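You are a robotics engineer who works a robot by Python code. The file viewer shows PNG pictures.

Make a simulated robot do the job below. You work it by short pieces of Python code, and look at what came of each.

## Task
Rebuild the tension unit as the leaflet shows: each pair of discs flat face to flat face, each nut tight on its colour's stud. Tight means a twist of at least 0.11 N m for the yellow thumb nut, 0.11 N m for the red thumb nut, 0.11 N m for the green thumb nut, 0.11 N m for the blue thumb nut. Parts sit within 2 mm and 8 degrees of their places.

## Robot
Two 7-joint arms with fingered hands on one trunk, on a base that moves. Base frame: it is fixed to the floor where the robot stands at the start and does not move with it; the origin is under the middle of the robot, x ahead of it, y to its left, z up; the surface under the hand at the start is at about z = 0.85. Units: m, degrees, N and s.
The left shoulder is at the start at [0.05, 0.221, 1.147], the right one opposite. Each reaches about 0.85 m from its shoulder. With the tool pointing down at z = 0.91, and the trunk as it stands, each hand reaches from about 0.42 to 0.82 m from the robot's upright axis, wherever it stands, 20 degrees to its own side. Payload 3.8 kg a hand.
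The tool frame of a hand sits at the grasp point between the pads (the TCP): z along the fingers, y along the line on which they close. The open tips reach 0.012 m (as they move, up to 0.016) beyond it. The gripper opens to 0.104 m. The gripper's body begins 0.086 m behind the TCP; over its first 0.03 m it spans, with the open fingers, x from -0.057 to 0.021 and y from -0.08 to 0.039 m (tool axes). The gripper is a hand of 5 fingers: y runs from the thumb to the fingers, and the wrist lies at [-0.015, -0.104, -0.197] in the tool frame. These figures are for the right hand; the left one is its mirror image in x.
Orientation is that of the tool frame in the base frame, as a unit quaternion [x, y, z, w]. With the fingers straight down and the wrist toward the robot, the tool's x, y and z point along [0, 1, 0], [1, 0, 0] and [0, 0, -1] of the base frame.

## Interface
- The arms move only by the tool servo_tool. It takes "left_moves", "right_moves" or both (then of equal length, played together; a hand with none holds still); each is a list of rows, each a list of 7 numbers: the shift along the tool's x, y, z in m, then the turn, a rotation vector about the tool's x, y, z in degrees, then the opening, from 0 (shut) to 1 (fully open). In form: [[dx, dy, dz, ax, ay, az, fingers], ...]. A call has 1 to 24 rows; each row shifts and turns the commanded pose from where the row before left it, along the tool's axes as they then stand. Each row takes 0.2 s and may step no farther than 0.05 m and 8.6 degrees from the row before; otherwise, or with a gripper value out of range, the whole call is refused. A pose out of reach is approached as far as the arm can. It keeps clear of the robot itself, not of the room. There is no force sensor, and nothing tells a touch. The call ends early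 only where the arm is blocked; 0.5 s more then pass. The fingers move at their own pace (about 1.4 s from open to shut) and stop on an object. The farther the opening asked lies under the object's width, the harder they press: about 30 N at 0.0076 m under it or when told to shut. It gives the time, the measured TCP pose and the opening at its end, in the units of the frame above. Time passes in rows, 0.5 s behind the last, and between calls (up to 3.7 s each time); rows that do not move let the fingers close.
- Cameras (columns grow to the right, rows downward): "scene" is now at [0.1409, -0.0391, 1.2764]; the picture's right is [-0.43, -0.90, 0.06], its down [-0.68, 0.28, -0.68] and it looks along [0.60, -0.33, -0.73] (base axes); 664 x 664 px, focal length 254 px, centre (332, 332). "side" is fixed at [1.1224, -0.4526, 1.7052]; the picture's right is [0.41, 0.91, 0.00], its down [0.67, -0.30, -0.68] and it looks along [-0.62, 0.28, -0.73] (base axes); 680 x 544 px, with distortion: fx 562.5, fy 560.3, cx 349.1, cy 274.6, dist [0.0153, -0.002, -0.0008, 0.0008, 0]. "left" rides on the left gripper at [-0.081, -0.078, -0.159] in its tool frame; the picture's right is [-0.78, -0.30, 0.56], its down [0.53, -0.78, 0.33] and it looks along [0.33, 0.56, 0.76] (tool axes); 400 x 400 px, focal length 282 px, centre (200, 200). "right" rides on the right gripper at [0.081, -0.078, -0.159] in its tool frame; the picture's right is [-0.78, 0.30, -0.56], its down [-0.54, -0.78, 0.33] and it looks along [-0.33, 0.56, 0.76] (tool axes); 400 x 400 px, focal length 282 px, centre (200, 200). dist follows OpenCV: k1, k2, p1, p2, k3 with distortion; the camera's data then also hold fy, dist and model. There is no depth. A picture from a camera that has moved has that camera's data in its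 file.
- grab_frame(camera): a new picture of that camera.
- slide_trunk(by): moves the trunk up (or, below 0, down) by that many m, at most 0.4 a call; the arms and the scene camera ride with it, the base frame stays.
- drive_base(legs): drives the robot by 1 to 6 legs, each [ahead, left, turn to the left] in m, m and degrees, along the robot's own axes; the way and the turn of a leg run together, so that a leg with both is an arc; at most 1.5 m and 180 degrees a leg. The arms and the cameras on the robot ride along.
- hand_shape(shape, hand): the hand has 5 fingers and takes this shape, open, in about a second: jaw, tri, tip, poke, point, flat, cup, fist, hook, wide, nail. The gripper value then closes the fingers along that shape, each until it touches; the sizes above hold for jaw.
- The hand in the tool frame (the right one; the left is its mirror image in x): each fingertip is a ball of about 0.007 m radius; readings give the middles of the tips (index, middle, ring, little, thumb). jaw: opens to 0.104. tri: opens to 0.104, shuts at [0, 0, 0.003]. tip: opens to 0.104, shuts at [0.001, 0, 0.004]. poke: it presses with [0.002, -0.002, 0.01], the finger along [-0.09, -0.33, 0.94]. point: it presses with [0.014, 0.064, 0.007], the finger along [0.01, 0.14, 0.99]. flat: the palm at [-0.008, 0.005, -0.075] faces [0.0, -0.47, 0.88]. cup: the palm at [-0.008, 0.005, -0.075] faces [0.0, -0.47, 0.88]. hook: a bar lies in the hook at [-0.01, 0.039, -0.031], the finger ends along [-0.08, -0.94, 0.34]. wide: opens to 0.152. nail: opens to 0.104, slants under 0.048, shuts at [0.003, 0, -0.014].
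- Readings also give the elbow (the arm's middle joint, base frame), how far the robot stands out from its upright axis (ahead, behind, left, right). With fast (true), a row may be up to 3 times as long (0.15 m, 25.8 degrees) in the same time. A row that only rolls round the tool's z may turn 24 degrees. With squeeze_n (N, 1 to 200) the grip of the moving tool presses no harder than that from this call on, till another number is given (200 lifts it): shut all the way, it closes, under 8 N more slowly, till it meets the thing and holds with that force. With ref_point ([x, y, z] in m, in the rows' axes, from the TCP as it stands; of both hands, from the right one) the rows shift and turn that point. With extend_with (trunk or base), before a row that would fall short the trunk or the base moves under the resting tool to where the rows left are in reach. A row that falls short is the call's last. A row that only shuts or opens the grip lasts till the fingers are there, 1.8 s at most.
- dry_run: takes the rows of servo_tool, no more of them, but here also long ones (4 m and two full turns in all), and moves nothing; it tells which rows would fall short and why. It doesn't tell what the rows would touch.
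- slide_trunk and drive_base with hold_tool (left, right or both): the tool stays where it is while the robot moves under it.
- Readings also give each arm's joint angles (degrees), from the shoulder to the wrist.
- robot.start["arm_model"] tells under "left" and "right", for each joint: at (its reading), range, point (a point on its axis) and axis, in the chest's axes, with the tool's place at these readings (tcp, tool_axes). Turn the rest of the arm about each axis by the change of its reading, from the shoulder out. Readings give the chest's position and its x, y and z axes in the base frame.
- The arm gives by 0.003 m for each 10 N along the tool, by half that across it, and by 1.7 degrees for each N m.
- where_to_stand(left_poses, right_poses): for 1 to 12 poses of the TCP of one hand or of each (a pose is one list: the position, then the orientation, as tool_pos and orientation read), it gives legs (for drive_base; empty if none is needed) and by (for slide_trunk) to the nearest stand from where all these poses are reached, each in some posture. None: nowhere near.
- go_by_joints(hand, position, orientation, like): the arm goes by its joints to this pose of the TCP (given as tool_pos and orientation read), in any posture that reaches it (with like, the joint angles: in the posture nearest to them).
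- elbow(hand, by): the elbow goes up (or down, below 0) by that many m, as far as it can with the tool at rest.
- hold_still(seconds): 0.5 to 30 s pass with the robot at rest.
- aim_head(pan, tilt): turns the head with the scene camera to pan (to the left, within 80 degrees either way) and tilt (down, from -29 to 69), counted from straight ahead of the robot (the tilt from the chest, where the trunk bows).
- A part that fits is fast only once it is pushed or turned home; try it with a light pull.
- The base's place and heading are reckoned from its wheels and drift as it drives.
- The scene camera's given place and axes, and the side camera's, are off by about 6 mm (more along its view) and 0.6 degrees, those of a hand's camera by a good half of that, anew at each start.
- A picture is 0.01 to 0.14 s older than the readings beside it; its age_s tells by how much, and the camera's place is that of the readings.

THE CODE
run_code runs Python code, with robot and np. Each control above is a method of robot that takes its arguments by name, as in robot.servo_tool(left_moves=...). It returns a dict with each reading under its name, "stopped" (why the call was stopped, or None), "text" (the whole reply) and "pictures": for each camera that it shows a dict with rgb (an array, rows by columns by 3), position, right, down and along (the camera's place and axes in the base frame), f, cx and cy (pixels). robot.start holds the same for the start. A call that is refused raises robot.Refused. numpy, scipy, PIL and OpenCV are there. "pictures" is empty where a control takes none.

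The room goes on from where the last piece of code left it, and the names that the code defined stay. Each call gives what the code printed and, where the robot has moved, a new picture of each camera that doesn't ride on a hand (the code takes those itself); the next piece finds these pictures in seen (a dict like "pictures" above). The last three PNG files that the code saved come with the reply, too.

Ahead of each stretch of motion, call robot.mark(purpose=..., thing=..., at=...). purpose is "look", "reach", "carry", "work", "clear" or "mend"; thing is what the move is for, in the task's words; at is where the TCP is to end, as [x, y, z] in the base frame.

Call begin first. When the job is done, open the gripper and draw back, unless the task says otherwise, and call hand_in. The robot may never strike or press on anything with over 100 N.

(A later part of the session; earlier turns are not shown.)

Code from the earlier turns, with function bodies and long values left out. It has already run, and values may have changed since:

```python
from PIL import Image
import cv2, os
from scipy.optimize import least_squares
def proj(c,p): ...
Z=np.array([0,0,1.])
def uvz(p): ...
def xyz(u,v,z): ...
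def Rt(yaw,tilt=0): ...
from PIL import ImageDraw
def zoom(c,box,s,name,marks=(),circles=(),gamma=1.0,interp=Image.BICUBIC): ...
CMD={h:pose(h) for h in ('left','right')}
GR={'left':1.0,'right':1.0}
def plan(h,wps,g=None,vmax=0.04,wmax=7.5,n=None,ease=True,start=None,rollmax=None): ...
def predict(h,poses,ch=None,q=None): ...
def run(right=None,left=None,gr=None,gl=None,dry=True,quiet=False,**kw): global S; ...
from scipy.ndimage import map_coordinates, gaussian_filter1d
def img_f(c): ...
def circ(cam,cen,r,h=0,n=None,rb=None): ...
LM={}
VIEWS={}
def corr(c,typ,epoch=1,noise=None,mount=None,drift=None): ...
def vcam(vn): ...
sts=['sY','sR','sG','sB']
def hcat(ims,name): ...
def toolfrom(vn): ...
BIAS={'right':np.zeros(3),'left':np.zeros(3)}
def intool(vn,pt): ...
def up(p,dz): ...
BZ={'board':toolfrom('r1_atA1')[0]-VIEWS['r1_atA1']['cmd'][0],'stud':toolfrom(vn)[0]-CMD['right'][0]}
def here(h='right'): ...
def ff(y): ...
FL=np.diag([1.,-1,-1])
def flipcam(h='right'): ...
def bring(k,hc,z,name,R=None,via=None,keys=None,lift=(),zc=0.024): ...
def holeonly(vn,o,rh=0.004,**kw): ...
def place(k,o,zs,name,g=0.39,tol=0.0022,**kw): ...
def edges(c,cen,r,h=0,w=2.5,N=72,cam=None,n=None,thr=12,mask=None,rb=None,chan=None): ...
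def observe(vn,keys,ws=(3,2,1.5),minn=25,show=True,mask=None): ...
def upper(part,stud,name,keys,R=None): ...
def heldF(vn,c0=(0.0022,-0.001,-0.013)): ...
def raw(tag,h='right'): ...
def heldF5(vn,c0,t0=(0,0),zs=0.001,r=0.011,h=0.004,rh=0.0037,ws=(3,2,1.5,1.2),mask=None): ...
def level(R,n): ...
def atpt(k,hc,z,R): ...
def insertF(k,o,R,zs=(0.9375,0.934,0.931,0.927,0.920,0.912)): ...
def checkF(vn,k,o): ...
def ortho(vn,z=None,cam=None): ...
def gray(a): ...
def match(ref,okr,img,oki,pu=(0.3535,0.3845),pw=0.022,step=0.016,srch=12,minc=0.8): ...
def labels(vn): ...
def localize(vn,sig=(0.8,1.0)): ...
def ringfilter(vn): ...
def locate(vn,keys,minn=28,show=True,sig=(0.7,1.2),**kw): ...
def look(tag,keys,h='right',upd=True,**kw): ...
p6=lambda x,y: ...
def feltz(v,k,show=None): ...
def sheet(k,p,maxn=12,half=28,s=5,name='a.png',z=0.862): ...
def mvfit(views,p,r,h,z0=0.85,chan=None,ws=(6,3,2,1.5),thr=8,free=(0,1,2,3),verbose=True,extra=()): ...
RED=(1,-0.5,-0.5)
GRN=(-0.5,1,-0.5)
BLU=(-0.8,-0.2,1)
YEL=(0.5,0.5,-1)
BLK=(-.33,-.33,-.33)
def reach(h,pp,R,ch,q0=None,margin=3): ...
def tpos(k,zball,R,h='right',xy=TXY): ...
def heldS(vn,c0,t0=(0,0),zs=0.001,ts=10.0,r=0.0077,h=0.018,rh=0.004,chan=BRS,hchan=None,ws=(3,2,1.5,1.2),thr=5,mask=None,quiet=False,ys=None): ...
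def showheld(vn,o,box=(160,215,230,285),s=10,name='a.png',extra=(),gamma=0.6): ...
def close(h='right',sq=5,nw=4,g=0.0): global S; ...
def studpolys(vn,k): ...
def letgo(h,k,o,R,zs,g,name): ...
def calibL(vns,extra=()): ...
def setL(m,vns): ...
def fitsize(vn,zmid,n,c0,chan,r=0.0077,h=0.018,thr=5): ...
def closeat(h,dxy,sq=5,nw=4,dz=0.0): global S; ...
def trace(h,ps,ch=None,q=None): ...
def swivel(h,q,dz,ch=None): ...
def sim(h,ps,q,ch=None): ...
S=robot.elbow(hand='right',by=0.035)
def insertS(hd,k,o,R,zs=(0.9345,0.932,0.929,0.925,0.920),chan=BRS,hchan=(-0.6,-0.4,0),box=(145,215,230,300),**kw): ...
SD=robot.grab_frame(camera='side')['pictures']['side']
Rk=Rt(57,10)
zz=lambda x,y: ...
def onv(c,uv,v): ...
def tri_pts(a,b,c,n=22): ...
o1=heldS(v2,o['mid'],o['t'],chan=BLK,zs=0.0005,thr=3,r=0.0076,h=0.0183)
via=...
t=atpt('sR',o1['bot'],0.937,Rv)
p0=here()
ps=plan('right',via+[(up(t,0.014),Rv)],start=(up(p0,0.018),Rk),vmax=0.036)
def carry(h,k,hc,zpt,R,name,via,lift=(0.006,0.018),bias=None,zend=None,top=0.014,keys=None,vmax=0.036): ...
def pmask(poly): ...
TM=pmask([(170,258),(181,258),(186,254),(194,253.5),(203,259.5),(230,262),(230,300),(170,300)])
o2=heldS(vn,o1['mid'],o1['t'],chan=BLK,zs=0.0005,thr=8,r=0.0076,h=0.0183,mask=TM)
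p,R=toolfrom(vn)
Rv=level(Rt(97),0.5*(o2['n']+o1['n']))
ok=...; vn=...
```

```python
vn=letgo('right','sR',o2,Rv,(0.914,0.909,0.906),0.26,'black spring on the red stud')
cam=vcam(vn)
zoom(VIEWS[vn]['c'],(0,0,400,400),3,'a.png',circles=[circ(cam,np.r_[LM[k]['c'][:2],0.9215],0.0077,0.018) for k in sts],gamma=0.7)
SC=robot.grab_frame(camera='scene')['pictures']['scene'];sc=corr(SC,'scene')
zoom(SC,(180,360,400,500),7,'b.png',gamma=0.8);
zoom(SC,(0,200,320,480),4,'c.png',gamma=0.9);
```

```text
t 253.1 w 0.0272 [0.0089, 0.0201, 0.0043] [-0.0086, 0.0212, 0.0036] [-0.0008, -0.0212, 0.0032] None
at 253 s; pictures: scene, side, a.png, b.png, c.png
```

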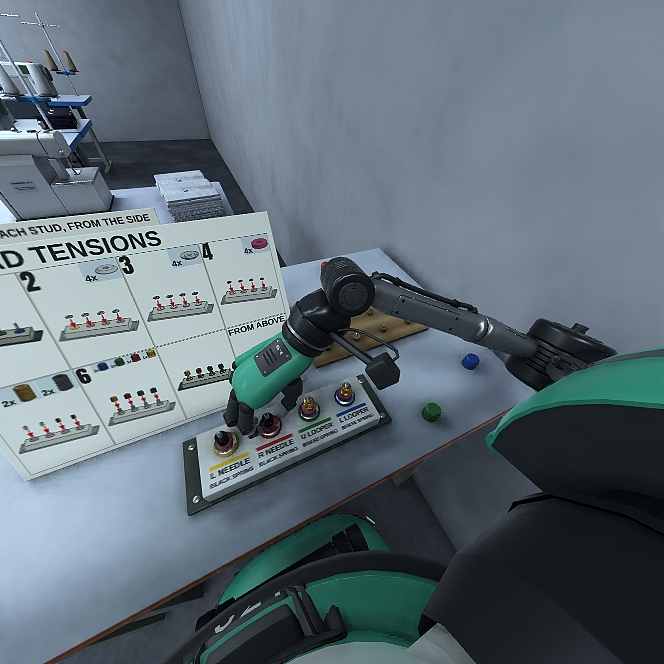

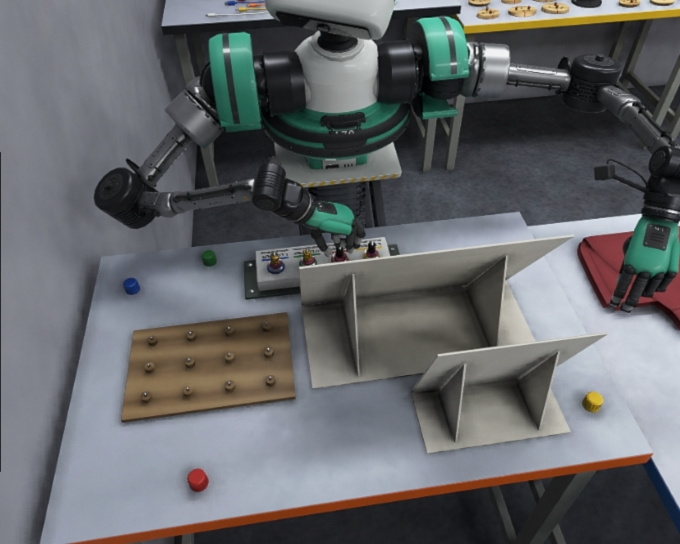

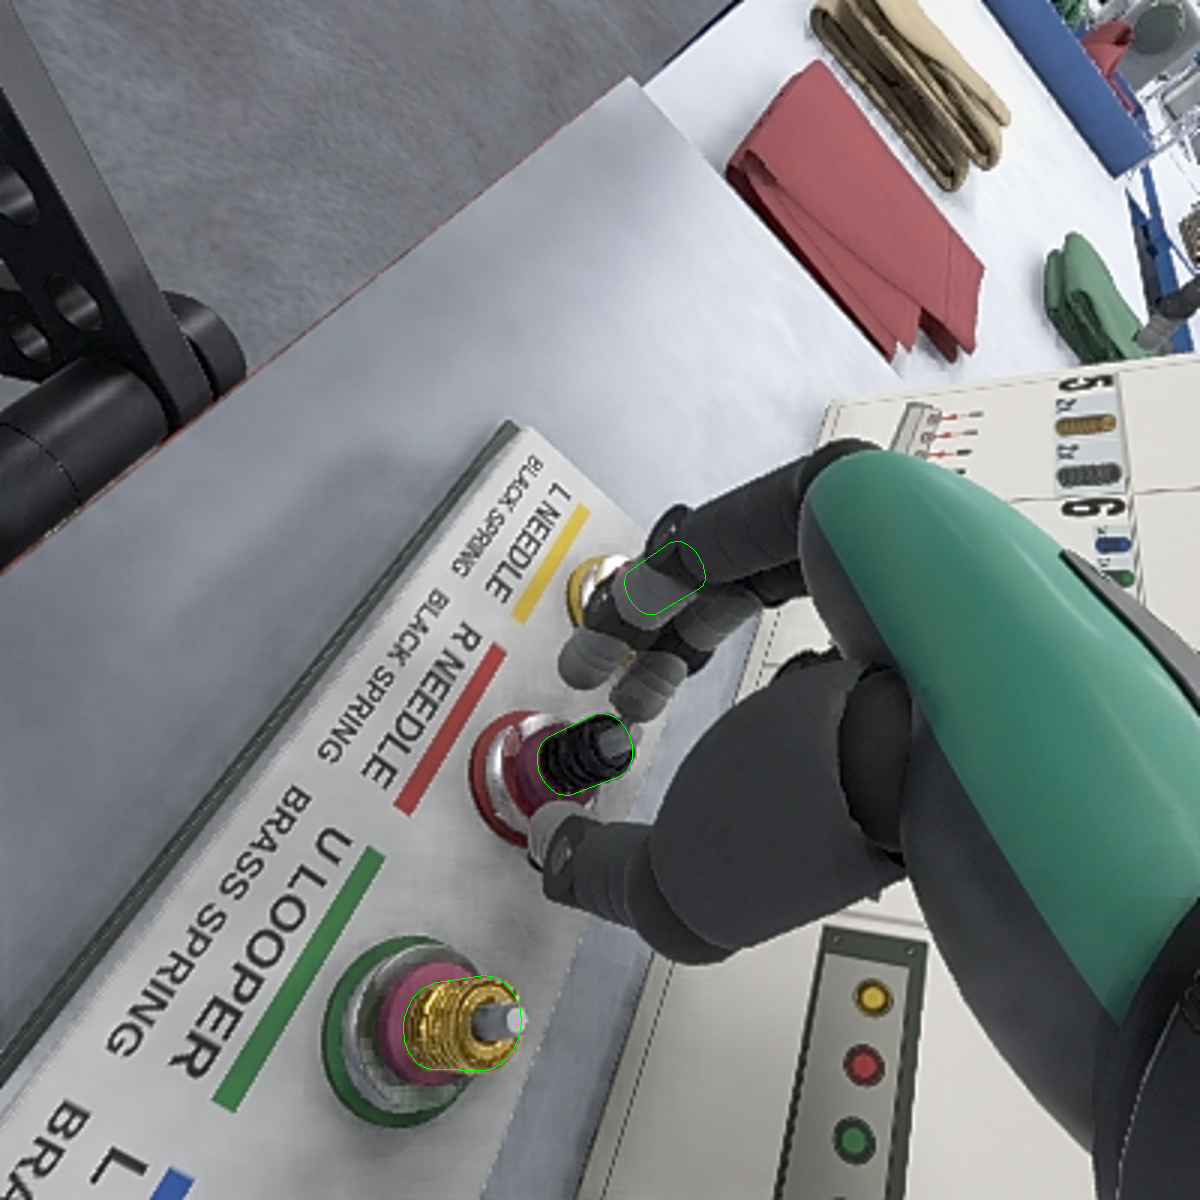

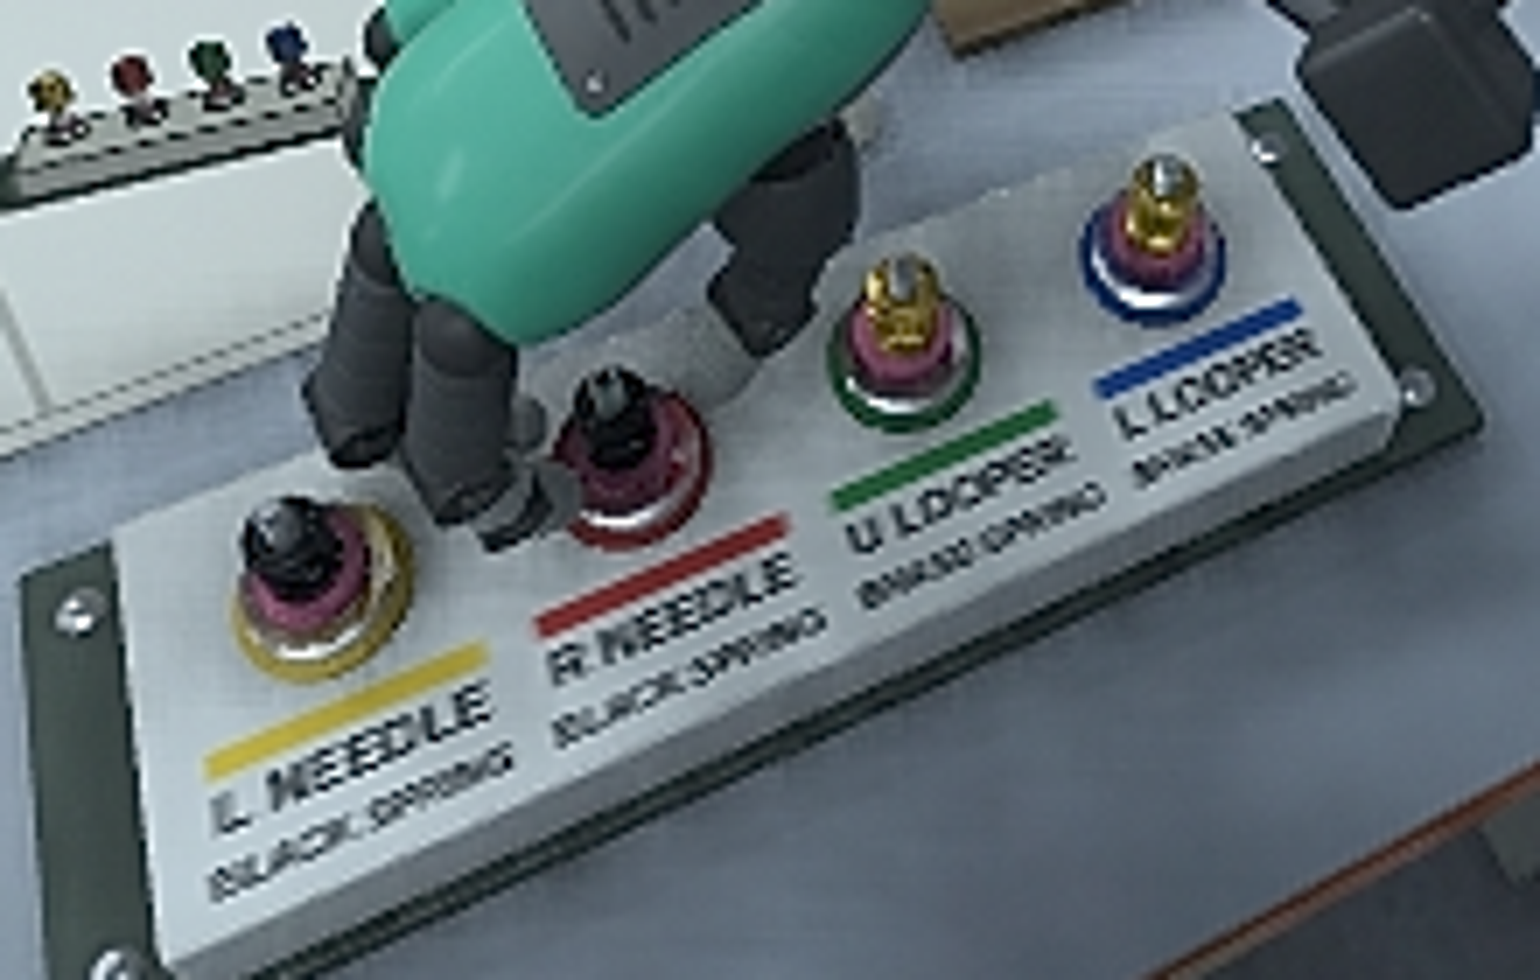

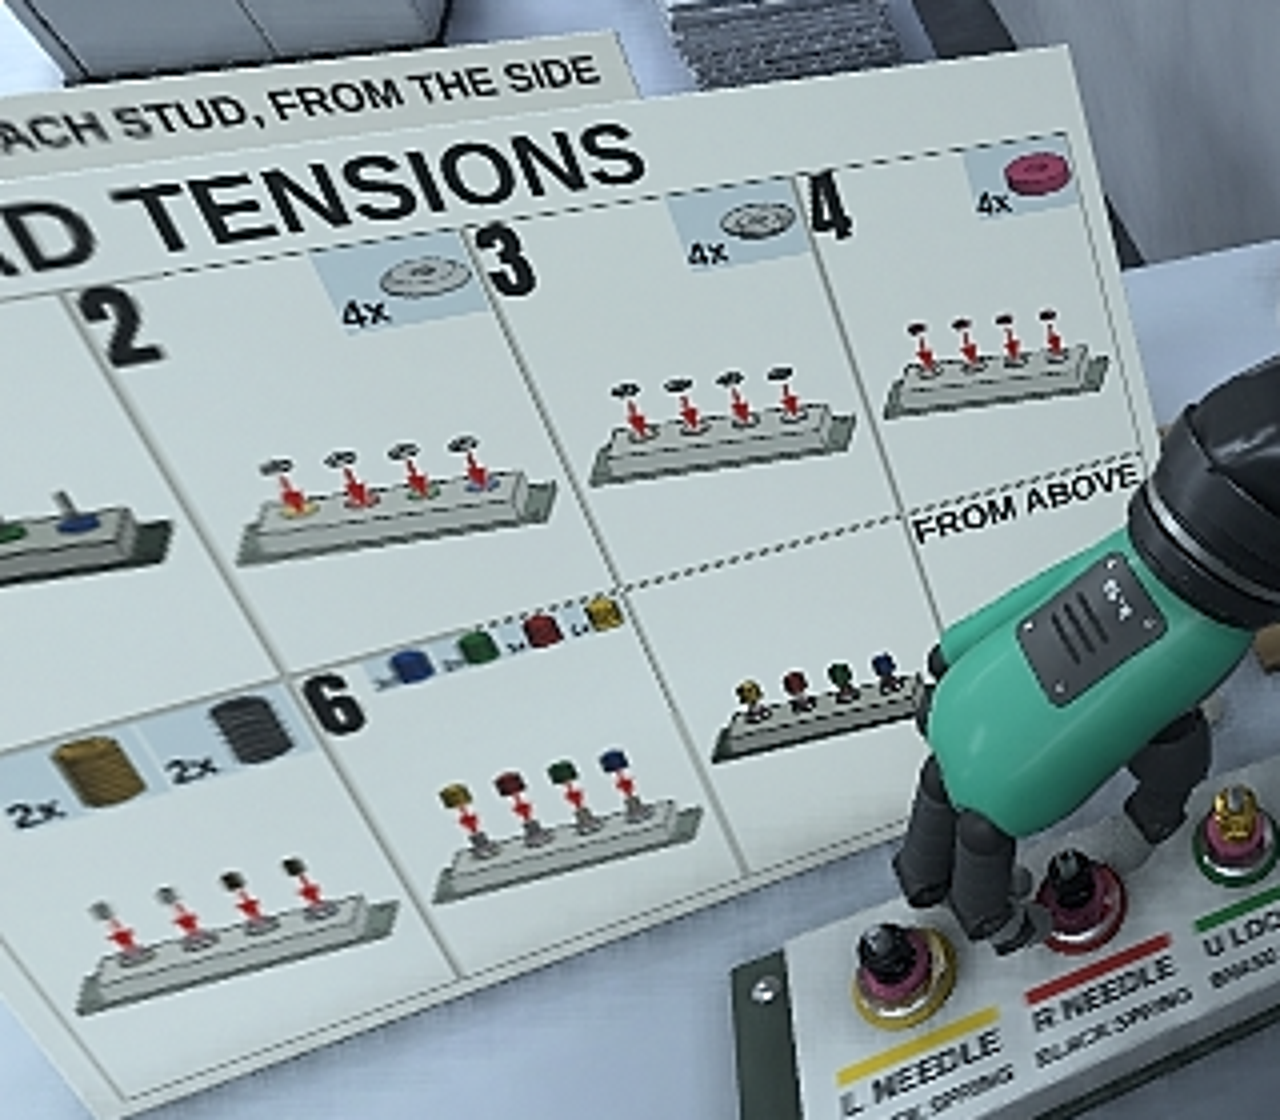

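```python
from scipy.spatial import ConvexHull
PROF=dict(rb=0.014,hb=0.003,rt=0.013,h=0.0225,ch=0.002,rtop=0.0113)
AA=np.linspace(0,2*np.pi,72,endpoint=False)
def nutpts(bot,n,P=None):
    P=P or PROF;a=np.cross([0.2,1,0],n);a/=np.linalg.norm(a);b=np.cross(n,a);rad=np.cos(AA)[:,None]*a+np.sin(AA)[:,None]*b
    return np.concatenate([bot+z*n+r*rad for z,r in ((0,P['rb']),(P['hb'],P['rb']),(P['h']-P['ch'],P['rt']),(P['h'],P['rtop']))])
def hull(cam,bot,n,P=None):
    uv=proj(cam,nutpts(bot,n,P));return uv[ConvexHull(uv).vertices]
def chroma(c,chan):
    im=img_f(c);return (im@np.array(chan,float))/(im.mean(-1)+25)*100
def hedges(c,H,chan,w,thr=6,mask=None,step=1.2):
    G=chroma(c,chan);Hc=np.r_[H,H[:1]];L=np.r_[0,np.cumsum(np.linalg.norm(np.diff(Hc,axis=0),axis=1))];s=np.arange(-w-1,w+1.01,0.2);out=[];cen=H.mean(0)
    for l in np.arange(0,L[-1],step):
        i=np.searchsorted(L,l,'right')-1;tg=Hc[i+1]-Hc[i];ln=np.linalg.norm(tg);tg=tg/ln;p=Hc[i]+tg*(l-L[i]);nm=np.array([tg[1],-tg[0]]);nm*=np.sign(nm@(p-cen))
        xy=p+s[:,None]*nm;pr=map_coordinates(G,[xy[:,1]-0.5,xy[:,0]-0.5],order=1,mode='nearest')
        g=np.maximum(-gaussian_filter1d(pr,2.5,order=1)/0.2,0);gw=g*np.exp(-0.5*(s/(w*0.9))**2);gw[:4]=0;gw[-4:]=0;j=gw.argmax()
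        while 1<j<len(s)-2 and g[j+1]>g[j]: j+=1
        while 1<j<len(s)-2 and g[j-1]>g[j]: j-=1
        if j<=3 or j>=len(s)-4 or g[j]<thr: continue
        e=p+(s[j]+0.1*(g[j-1]-g[j+1])/(g[j-1]-2*g[j]+g[j+1]-1e-9))*nm
        if not(2<e[0]<G.shape[1]-2 and 2<e[1]<G.shape[0]-2): continue
        if mask is not None and mask[int(e[1]),int(e[0])]: continue
        out.append((*e,*nm,ln))
    return np.array(out).reshape(-1,5)
def hres(cam,E,bot,n,P=None):
    uv=proj(cam,nutpts(bot,n,P));return (E[:,2:4]@uv.T).max(1)-np.einsum('ij,ij->i',E[:,:2],E[:,2:4])
vs=['r66_atF3','r61_atF4','r86_hovbf','r46_atB4','r42_atB3','r19_nailshut','r30_atA4','r74_hovbn']
xs={v:LM['nR']['c'][:2]*1e3 for v in vs};pk=['rb','rt','h','rtop'];y=np.array([PROF[k]*1e3 for k in pk])
for w in (4,2,1.5):
    P=dict(PROF);P.update({k:a*1e-3 for k,a in zip(pk,y)})
    Es={v:hedges(VIEWS[v]['c'],hull(vcam(v),np.r_[xs[v]*1e-3,0.85],Z,P),RED,w) for v in vs};cams={v:vcam(v) for v in vs}
    def f(x):
        P=dict(PROF);P.update({k:a*1e-3 for k,a in zip(pk,x[:4])})
        return np.concatenate([hres(cams[v],Es[v],np.r_[x[4+2*i:6+2*i]*1e-3,0.85],Z,P) for i,v in enumerate(vs)])
    s=least_squares(f,np.r_[y,np.concatenate([xs[v] for v in vs])],loss='cauchy',f_scale=0.4);y=s.x[:4]
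    for i,v in enumerate(vs): xs[v]=s.x[4+2*i:6+2*i]
print(dict(zip(pk,y.round(2))),np.median(np.abs(s.fun)));PROF.update({k:a*1e-3 for k,a in zip(pk,y)})
for v in vs: print(v,uvz(np.r_[xs[v],0]).round(1))
ims=[]
for v in vs[:3]:
    H=hull(cams[v],np.r_[xs[v]*1e-3,0.85],Z);u=H.mean(0).round().astype(int)
    ims.append(zoom(VIEWS[v]['c'],(u[0]-32,u[1]-32,u[0]+32,u[1]+32),8,None,circles=[H,proj(cams[v],nutpts(np.r_[xs[v]*1e-3,0.85],Z)[-72:])],gamma=0.7))
hcat(ims,'a.png')
```

```text
{'rb': np.float64(13.73), 'rt': np.float64(12.42), 'h': np.float64(24.1), 'rtop': np.float64(10.46)} 0.2128978661866654
r66_atF3 [ 809.6 -318.7    0. ]
r61_atF4 [ 810.  -319.4    0. ]
r86_hovbf [ 809.5 -319.3    0. ]
r46_atB4 [ 810.1 -319.7    0. ]
r42_atB3 [ 809.9 -319.3    0. ]
r19_nailshut [ 807.8 -317.6    0. ]
r30_atA4 [ 810.7 -319.     0. ]
r74_hovbn [ 812.1 -320.     0. ]
at 253 s; pictures: a.png
```

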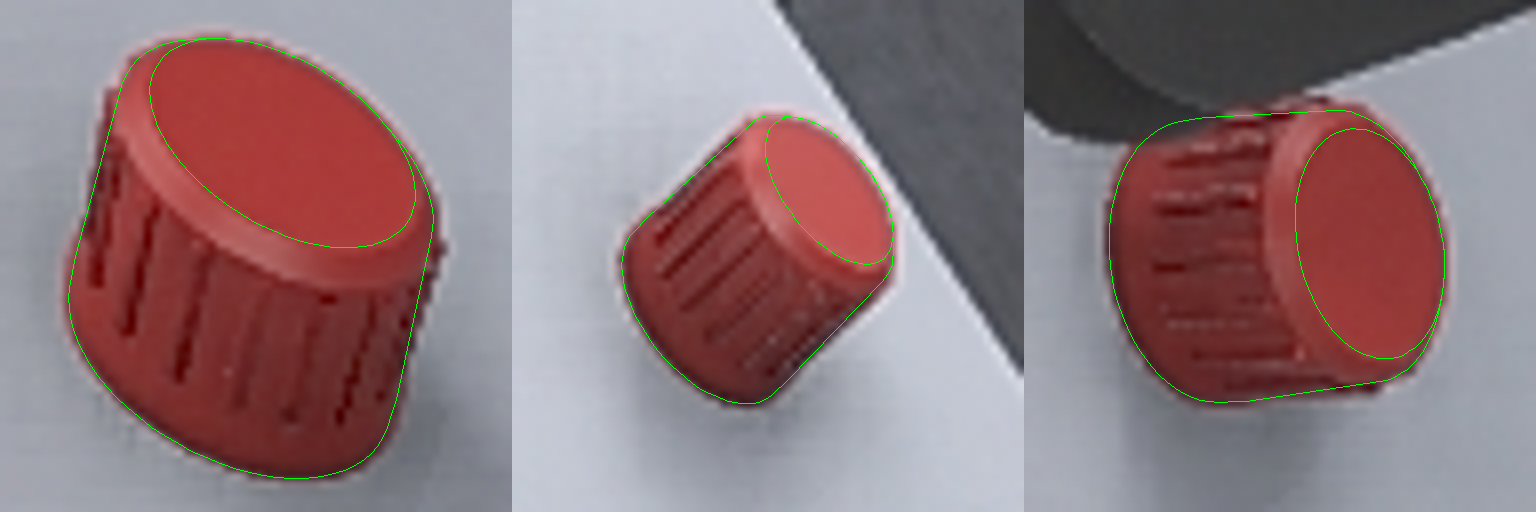

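```python
NCH={'nR':RED,'nG':GRN,'nB':BLU,'nY':YEL}
def standN(vn,k,ws=(6,3,2,1.5),mask=None,thr=6,z0=0.85):
    cam=vcam(vn);x=LM[k]['c'][:2]*1e3
    for w in ws:
        E=hedges(VIEWS[vn]['c'],hull(cam,np.r_[x*1e-3,z0],Z),NCH[k],w,thr=thr,mask=mask)
        s=least_squares(lambda y:hres(cam,E,np.r_[y*1e-3,z0],Z),x,loss='cauchy',f_scale=0.25*w);x=s.x
    print(k,uvz(np.r_[x*1e-3,0])[:2],'was',uvz(LM[k]['c'])[:2],'inl',int((np.abs(s.fun)<0.6).sum()),len(E),'mean',np.median(s.fun).round(2))
    return np.r_[x*1e-3,0.872],hull(cam,np.r_[x*1e-3,z0],Z)
def heldN(vn,k,c0,t0=(0,0),zs=0.0006,ts=6.0,ws=(3,2,1.5),thr=6,mask=None,quiet=False):
    v=VIEWS[vn];cam=flipcam(v['typ']);x=np.r_[FL@np.array(c0)*1e3,np.array(t0)*57.3];x0=x.copy();h=PROF['h']
    nn=lambda y:np.r_[y[3:5]/57.3,1]/np.linalg.norm(np.r_[y[3:5]/57.3,1]);bot=lambda y:y[:3]*1e-3-0.5*h*nn(y)
    for w in ws:
        E=hedges(v['c'],hull(cam,bot(x),nn(x)),NCH[k],w,thr=thr,mask=mask)
        def g(y):
            e=hres(cam,E,bot(y),nn(y));sc=0.25*w;return np.r_[np.sign(e)*sc*np.sqrt(np.log1p((e/sc)**2))/0.7,(y[2]-x0[2])/(zs*1e3),(y[3:5]-x0[3:5])/ts]
        x=least_squares(g,x).x
    n=nn(x);e=hres(cam,E,bot(x),n)
    o=dict(mid=FL@x[:3]*1e-3,n=FL@n,bot=FL@bot(x),t=x[3:5]/57.3,polys=[hull(cam,bot(x),n),proj(cam,nutpts(bot(x),n)[-72:])],pts=E[:,:2])
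    if not quiet: print('mid',o['mid'],'bot',o['bot'],'n',o['n'],'tilt',np.degrees(np.arccos(n[2])).round(1),'inl',int((np.abs(e)<0.5).sum()),len(e),'med',np.median(e).round(2))
    return o
LM['nR']['c']=xyz(0.8098,-0.3193,0.872)
RN=Rt(20);RY=Rt(-25)
p0=here();Rn=CMD['right'][1]
tr=np.r_[LM['nR']['c'][:2],0.898]-np.array([-0.001,0.001,0.002]);tl=np.r_[LM['nY']['c'][:2],0.900]-np.array([0,0.001,0.002])
pr=plan('right',[(up(p0,0.04),Rn),(xyz(0.455,-0.15,0.978),Rt(88,3)),(xyz(0.60,-0.26,0.96),Rt(55)),(xyz(0.765,-0.312,0.93),Rt(25)),(tr,RN)],vmax=0.04)
pl=plan('left',[(xyz(0.745,0.375,0.94),Rt(-27)),(tl,RY)],n=9);pl=[CMD['left']]*(len(pr)-len(pl))+pl
print(len(pr),sim('right',pr+[(up(tr,-0.03),RN)],np.array(S['right_joint angles']))[1:],sim('left',pl+[(up(tl,-0.03),RY)],np.array(S['left_joint angles']))[1:])
print([uvz(p).round(3) for p,_ in pr[:5]])
robot.mark(purpose='reach',thing='red thumb nut and yellow thumb nut',at=[float(x) for x in np.round(np.r_[LM['nR']['c'][:2],0.868],3)])
run(right=pr,left=pl,gr=[0.26]*4+[0.39]*(len(pr)-4))
vr=raw('hovnR');vl=raw('hovnY','left')
cR,HR=standN(vr,'nR');cY,HY=standN(vl,'nY')
print(intool(vr,cR),intool(vl,cY))
hcat([zoom(VIEWS[vr]['c'],(110,180,270,340),5,None,circles=[HR],gamma=0.7),zoom(VIEWS[vl]['c'],(130,180,290,340),5,None,circles=[HY],gamma=0.7)],'a.png')
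```

```text
17 ((0.037, 'upper', array([ 0.5 , -0.2 ,  0.97])), np.float64(0.0001), np.float64(1.012), array([ 0.39, -0.36,  1.05])) ((0.007, 'cam', array([0.77, 0.36, 0.92])), np.float64(0.0), np.float64(1.088), array([0.36, 0.41, 1.09]))
[array([ 0.402, -0.041,  0.951]), array([ 0.403, -0.043,  0.965]), array([ 0.412, -0.063,  0.971]), array([ 0.429, -0.1  ,  0.976]), array([ 0.449, -0.14 ,  0.978])]
right t 257.2 uvz [ 0.8111 -0.3194  0.8973] err mm [0.1 0.6 1.3] deg [ 0.24  0.09 -0.08] w 0.0396 q [74.5, 32.6, -42.6, 45.5, 64.1, -63.1, -20.0]
left t 257.2 uvz [0.7824 0.3386 0.8989] err mm [1.  2.7 0.9] deg [-0.02 -0.51  0.1 ] w 0.0397 q [83.5, 44.9, -71.9, 54.3, 89.9, -54.8, -21.5]
nR [ 0.8115 -0.3177] was [ 0.8098 -0.3193] inl 89 106 mean -0.29
nY [0.7793 0.3372] was [0.7811 0.3369] inl 63 107 mean -0.44
[0.0014 0.001  0.0253] [-0.0027 -0.0022  0.0269]
at 257 s; pictures: scene, side, a.png
```

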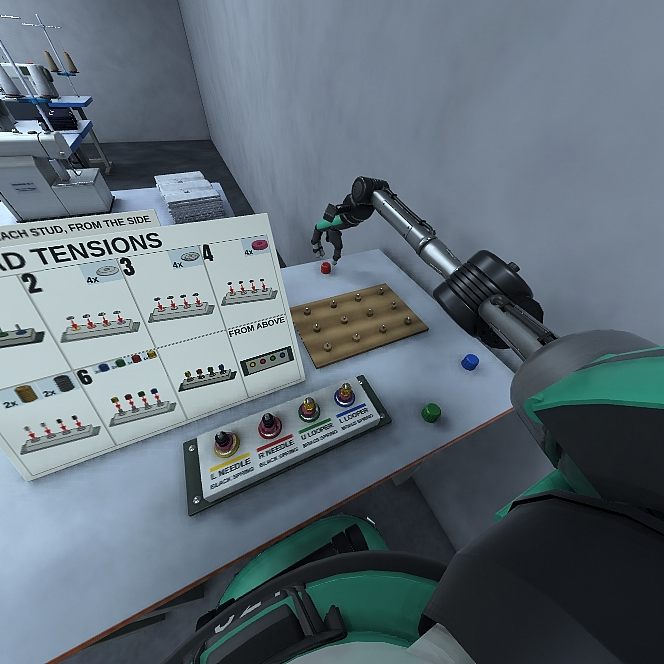

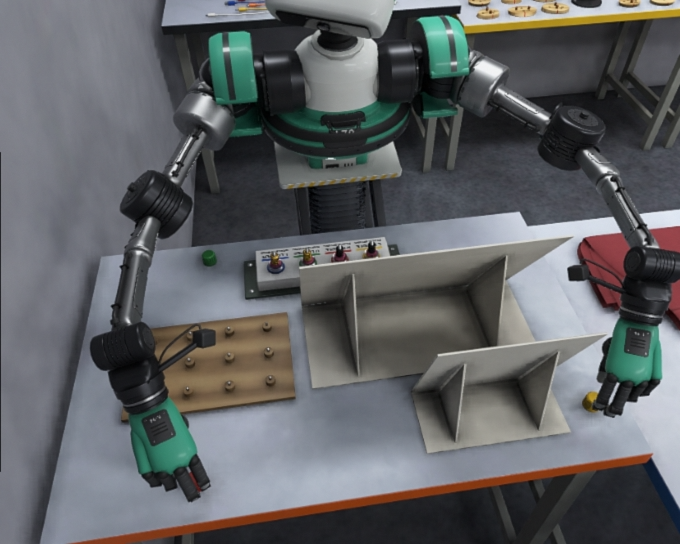

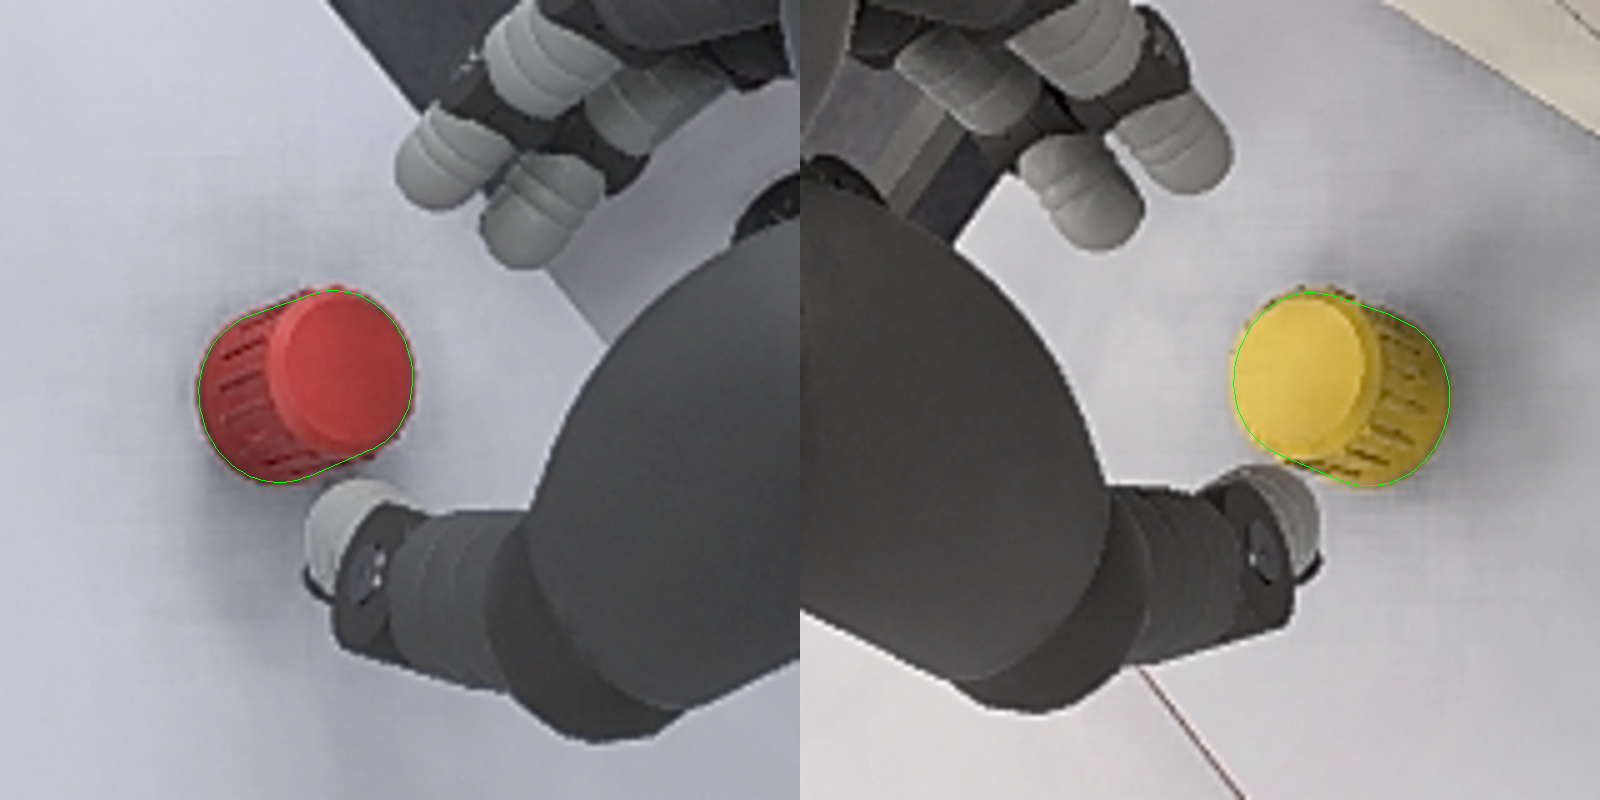

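```python
SD2=robot.grab_frame(camera='side')['pictures']['side']
for nm,(x0,y0,x1,y1) in {'card1 left':(520,232,578,270),'card1 right':(296,262,330,300),'card2':(412,350,470,400)}.items():
    a=gray(np.asarray(SD['rgb']))[y0:y1,x0:x1] if False else np.asarray(SD['rgb']).astype(np.float32).mean(-1)[y0:y1,x0:x1];b=np.asarray(SD2['rgb']).astype(np.float32).mean(-1)[y0:y1,x0:x1]
    print(nm,np.round(cv2.phaseCorrelate(a,b)[0],2))
LM['nR']['c']=cR;LM['nY']['c']=cY
BIAS['right']=toolfrom(vr)[0]-CMD['right'][0];BIAS['left']=toolfrom(vl)[0]-CMD['left'][0]
tr=tpos('nR',0.864,RN,'right',xy=(0,0.001));tl=tpos('nY',0.864,RY,'left',xy=(0,0.001))
dd=(0.022,0.011,0.003,0.0)
print(sim('left',[(up(tl,d),RY) for d in dd],np.array(S['left_joint angles']))[1])
run(right=[(up(tr,d),RN) for d in dd],left=[(up(tl,d),RY) for d in dd],dry=False)
vr=raw('atnR');vl=raw('atnY','left')
oR=heldN(vr,'nR',intool(vr,LM['nR']['c']-[0,0,0.010]));oY=heldN(vl,'nY',intool(vl,LM['nY']['c']-[0,0,0.010]))
print(S['right_fingertips'],S['left_fingertips'])
RB=(150,205,240,295);LB=(170,205,260,295)
showheld(vr,oR,box=RB,s=8,name='a.png');showheld(vl,oY,box=LB,s=8,name='b.png')
```

```text
card1 left [ 1.07 -0.1 ]
card1 right [-0.23 -0.01]
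card2 [ 0.02 -0.05]
(0.022, 'cam', array([0.78, 0.33, 0.89]))
right t 258.5 uvz [ 0.8092 -0.3184  0.8654] err mm [-1.3  0.2 -0.8] deg [ 0.16  0.01 -0.08] w 0.0396 q [71.8, 31.7, -42.3, 44.1, 64.0, -59.9, -21.4]
left t 258.5 uvz [0.779  0.337  0.8668] err mm [1.6 2.1 0.2] deg [-0.06 -0.41  0.1 ] w 0.0397 q [80.0, 44.8, -71.6, 54.5, 89.6, -51.7, -22.1]
mid [-0.0001  0.0011  0.0031] bot [0.0002 0.0011 0.0152] n [-0.0197 -0.005  -0.9998] tilt 1.2 inl 91 120 med -0.04
mid [0.0007 0.0006 0.0045] bot [-0.0001  0.0001  0.0165] n [ 0.0647  0.0467 -0.9968] tilt 4.6 inl 100 121 med -0.06
[[0.0093, 0.0262, 0.0045], [-0.0083, 0.0273, 0.0035], [-0.0251, -0.007, -0.0542], [-0.0363, -0.0091, -0.0618], [-0.0001, -0.0278, 0.0024]] [[-0.0086, 0.0263, 0.0041], [0.0077, 0.0263, 0.0037], [0.0249, -0.0072, -0.0553], [0.0375, -0.0081, -0.0619], [0.0001, -0.0282, 0.0027]]
at 258 s; pictures: scene, side, a.png, b.png
```

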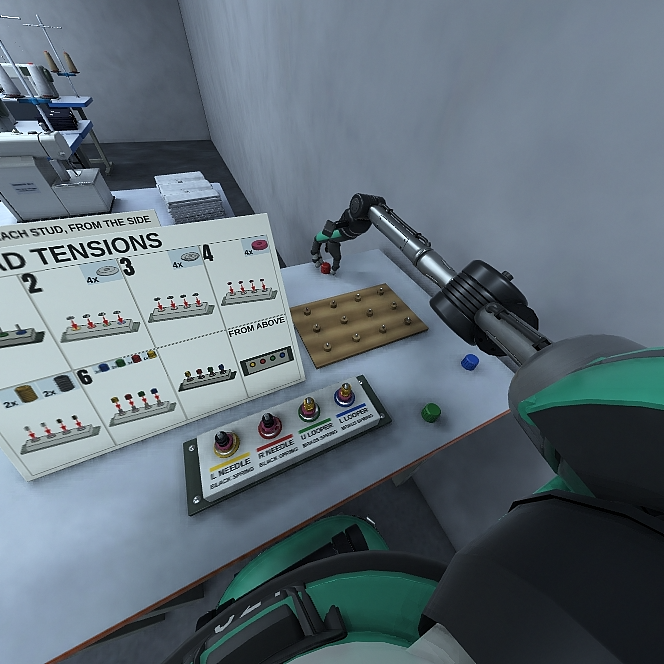

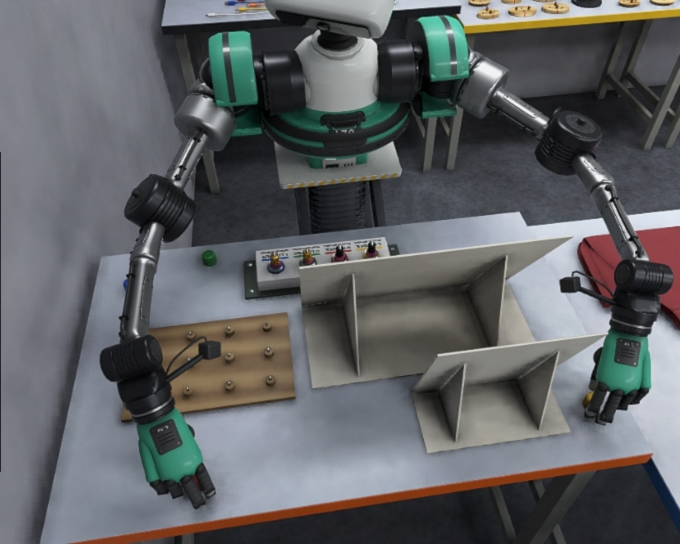

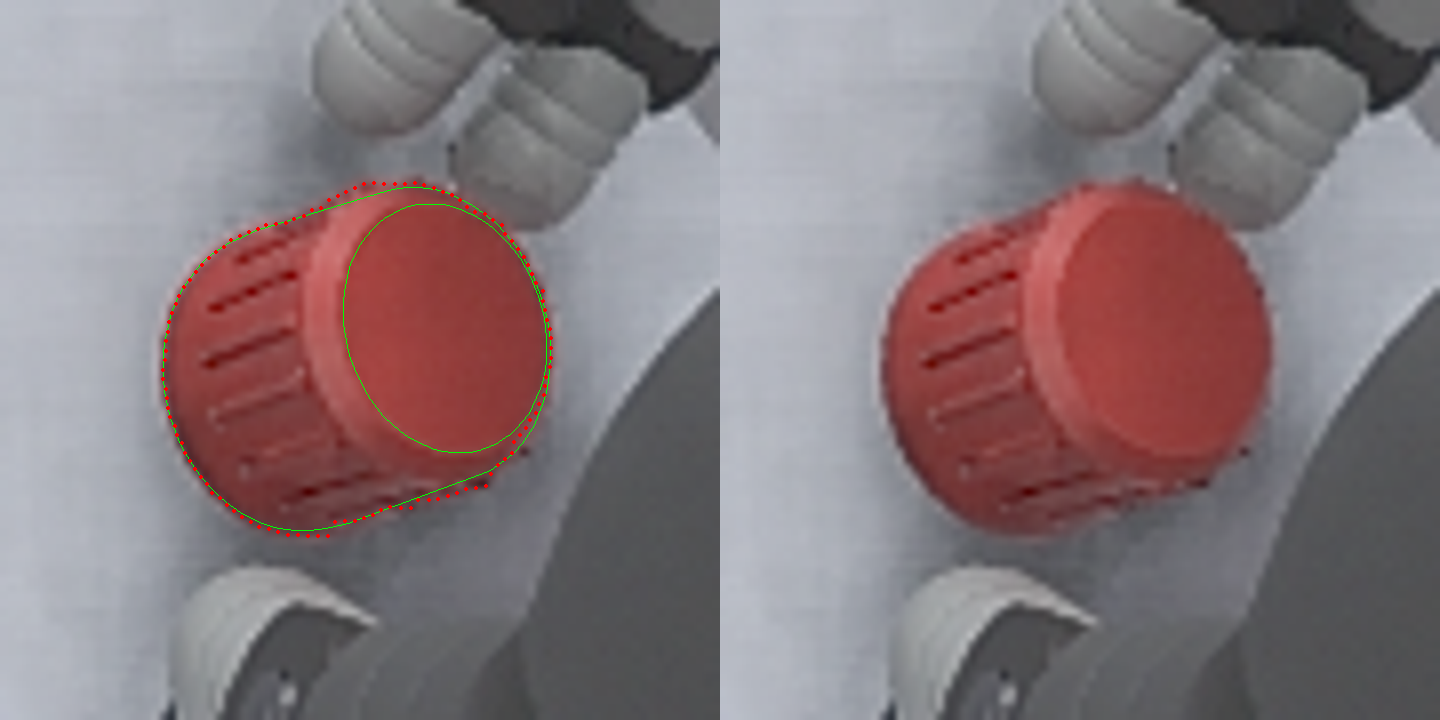

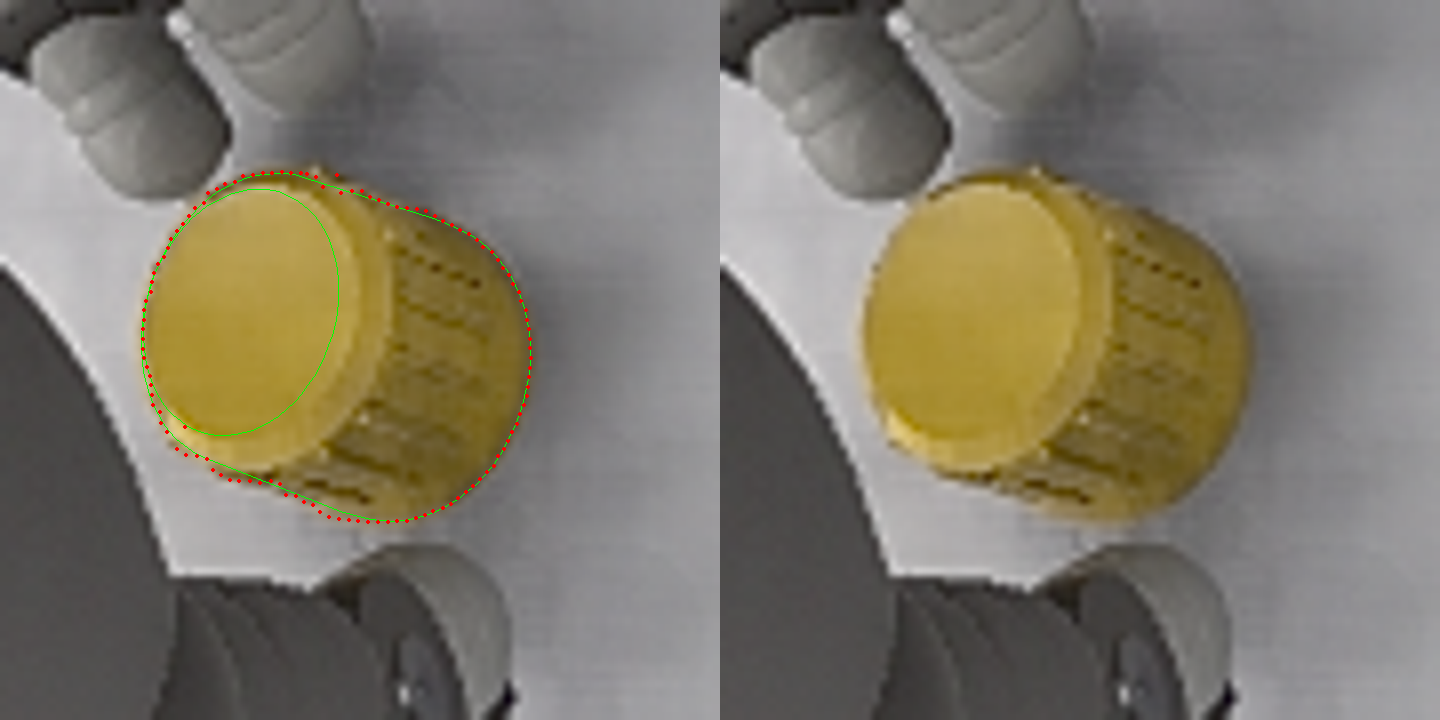

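```python
SD3=robot.grab_frame(camera='side')['pictures']['side']
hcat([zoom(c,(530,222,590,272),8,None,marks=[(573.5,237.5)]) for c in (SD,SD2,SD3)],'a.png')
PROF0=dict(PROF);PROFS={}
def tuneN(vn,k,o,zmid,n=-Z):
    v=VIEWS[vn];cam=flipcam(v['typ']);nn=FL@n;pk=['rb','rt','h'];x=np.r_[(FL@o['mid'])[:2]*1e3,[PROF0[a]*1e3 for a in pk]]
    def un(y):
        P=dict(PROF0);P.update({a:b*1e-3 for a,b in zip(pk,y[2:])});P['rtop']=P['rt']-0.002;return np.r_[y[:2]*1e-3,-zmid]-0.5*P['h']*nn,P
    for w in (3,2,1.5):
        b,P=un(x);E=hedges(v['c'],hull(cam,b,nn,P),NCH[k],w)
        s=least_squares(lambda y:hres(cam,E,un(y)[0],nn,un(y)[1]),x,loss='cauchy',f_scale=0.25*w);x=s.x
    PROFS[k]=un(x)[1];print(k,(FL@np.r_[x[:2],0])[:2].round(1),x[2:].round(2),np.median(np.abs(s.fun)).round(2))
def useN(k): PROF.update(PROFS.get(k,PROF0))
tuneN(vr,'nR',oR,0.004,toolfrom(vr)[1].T@Z);tuneN(vl,'nY',oY,0.005,toolfrom(vl)[1].T@Z)
useN('nR');oR=heldN(vr,'nR',(0,0.001,0.004));useN('nY');oY=heldN(vl,'nY',(0,0.001,0.005))
```

```text
nR [-0.6  1.6] [14.21 12.67 23.35] 0.15
nY [0.9 0.8] [14.1  12.81 23.57] 0.14
mid [-0.0005  0.0015  0.0039] bot [-0.0007  0.0016  0.0155] n [ 0.0215 -0.0011 -0.9998] tilt 1.2 inl 97 121 med -0.04
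mid [0.0009 0.0008 0.005 ] bot [0.0008 0.0008 0.0168] n [ 0.001   0.0003 -1.    ] tilt 0.1 inl 104 121 med -0.01
at 258 s; pictures: a.png
```

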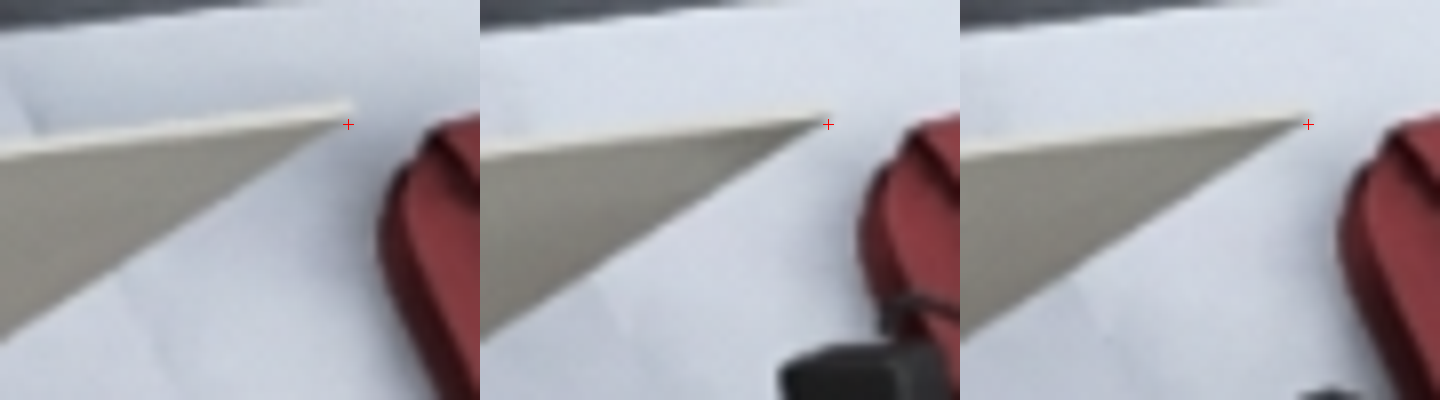

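```python
S=robot.servo_tool(right_moves=[[0,0,0,0,0,0,0.0]]*2,left_moves=[[0,0,0,0,0,0,0.0]]*2,squeeze_n=10);GR['right']=GR['left']=0.0
print(S['time_s'],S['right_gripper_width'],S['left_gripper_width'],S['right_fingertips'],S['left_fingertips'])
vr2=raw('shutnR');vl2=raw('shutnY','left')
useN('nR');oR1=heldN(vr2,'nR',oR['mid']);useN('nY');oY1=heldN(vl2,'nY',oY['mid'])
showheld(vr2,oR1,box=RB,s=8,name='a.png');showheld(vl2,oY1,box=LB,s=8,name='b.png')
```

```text
260.0 0.019 0.0195 [[0.0091, 0.0151, 0.0033], [-0.0091, 0.0162, 0.0046], [-0.025, -0.0076, -0.0601], [-0.0368, -0.0082, -0.0653], [-0.0005, -0.0181, 0.0027]] [[-0.0091, 0.017, 0.0053], [0.009, 0.018, 0.0041], [0.0242, -0.0066, -0.0577], [0.0357, -0.0082, -0.0638], [0.0005, -0.0184, 0.0038]]
mid [-0.001   0.0005  0.0038] bot [-0.0013  0.0004  0.0154] n [ 0.0298  0.0055 -0.9995] tilt 1.7 inl 88 99 med -0.04
mid [0.0011 0.002  0.005 ] bot [0.0011 0.0016 0.0167] n [ 0.0029  0.0355 -0.9994] tilt 2.0 inl 79 101 med -0.01
at 260 s; pictures: scene, side, a.png, b.png
```

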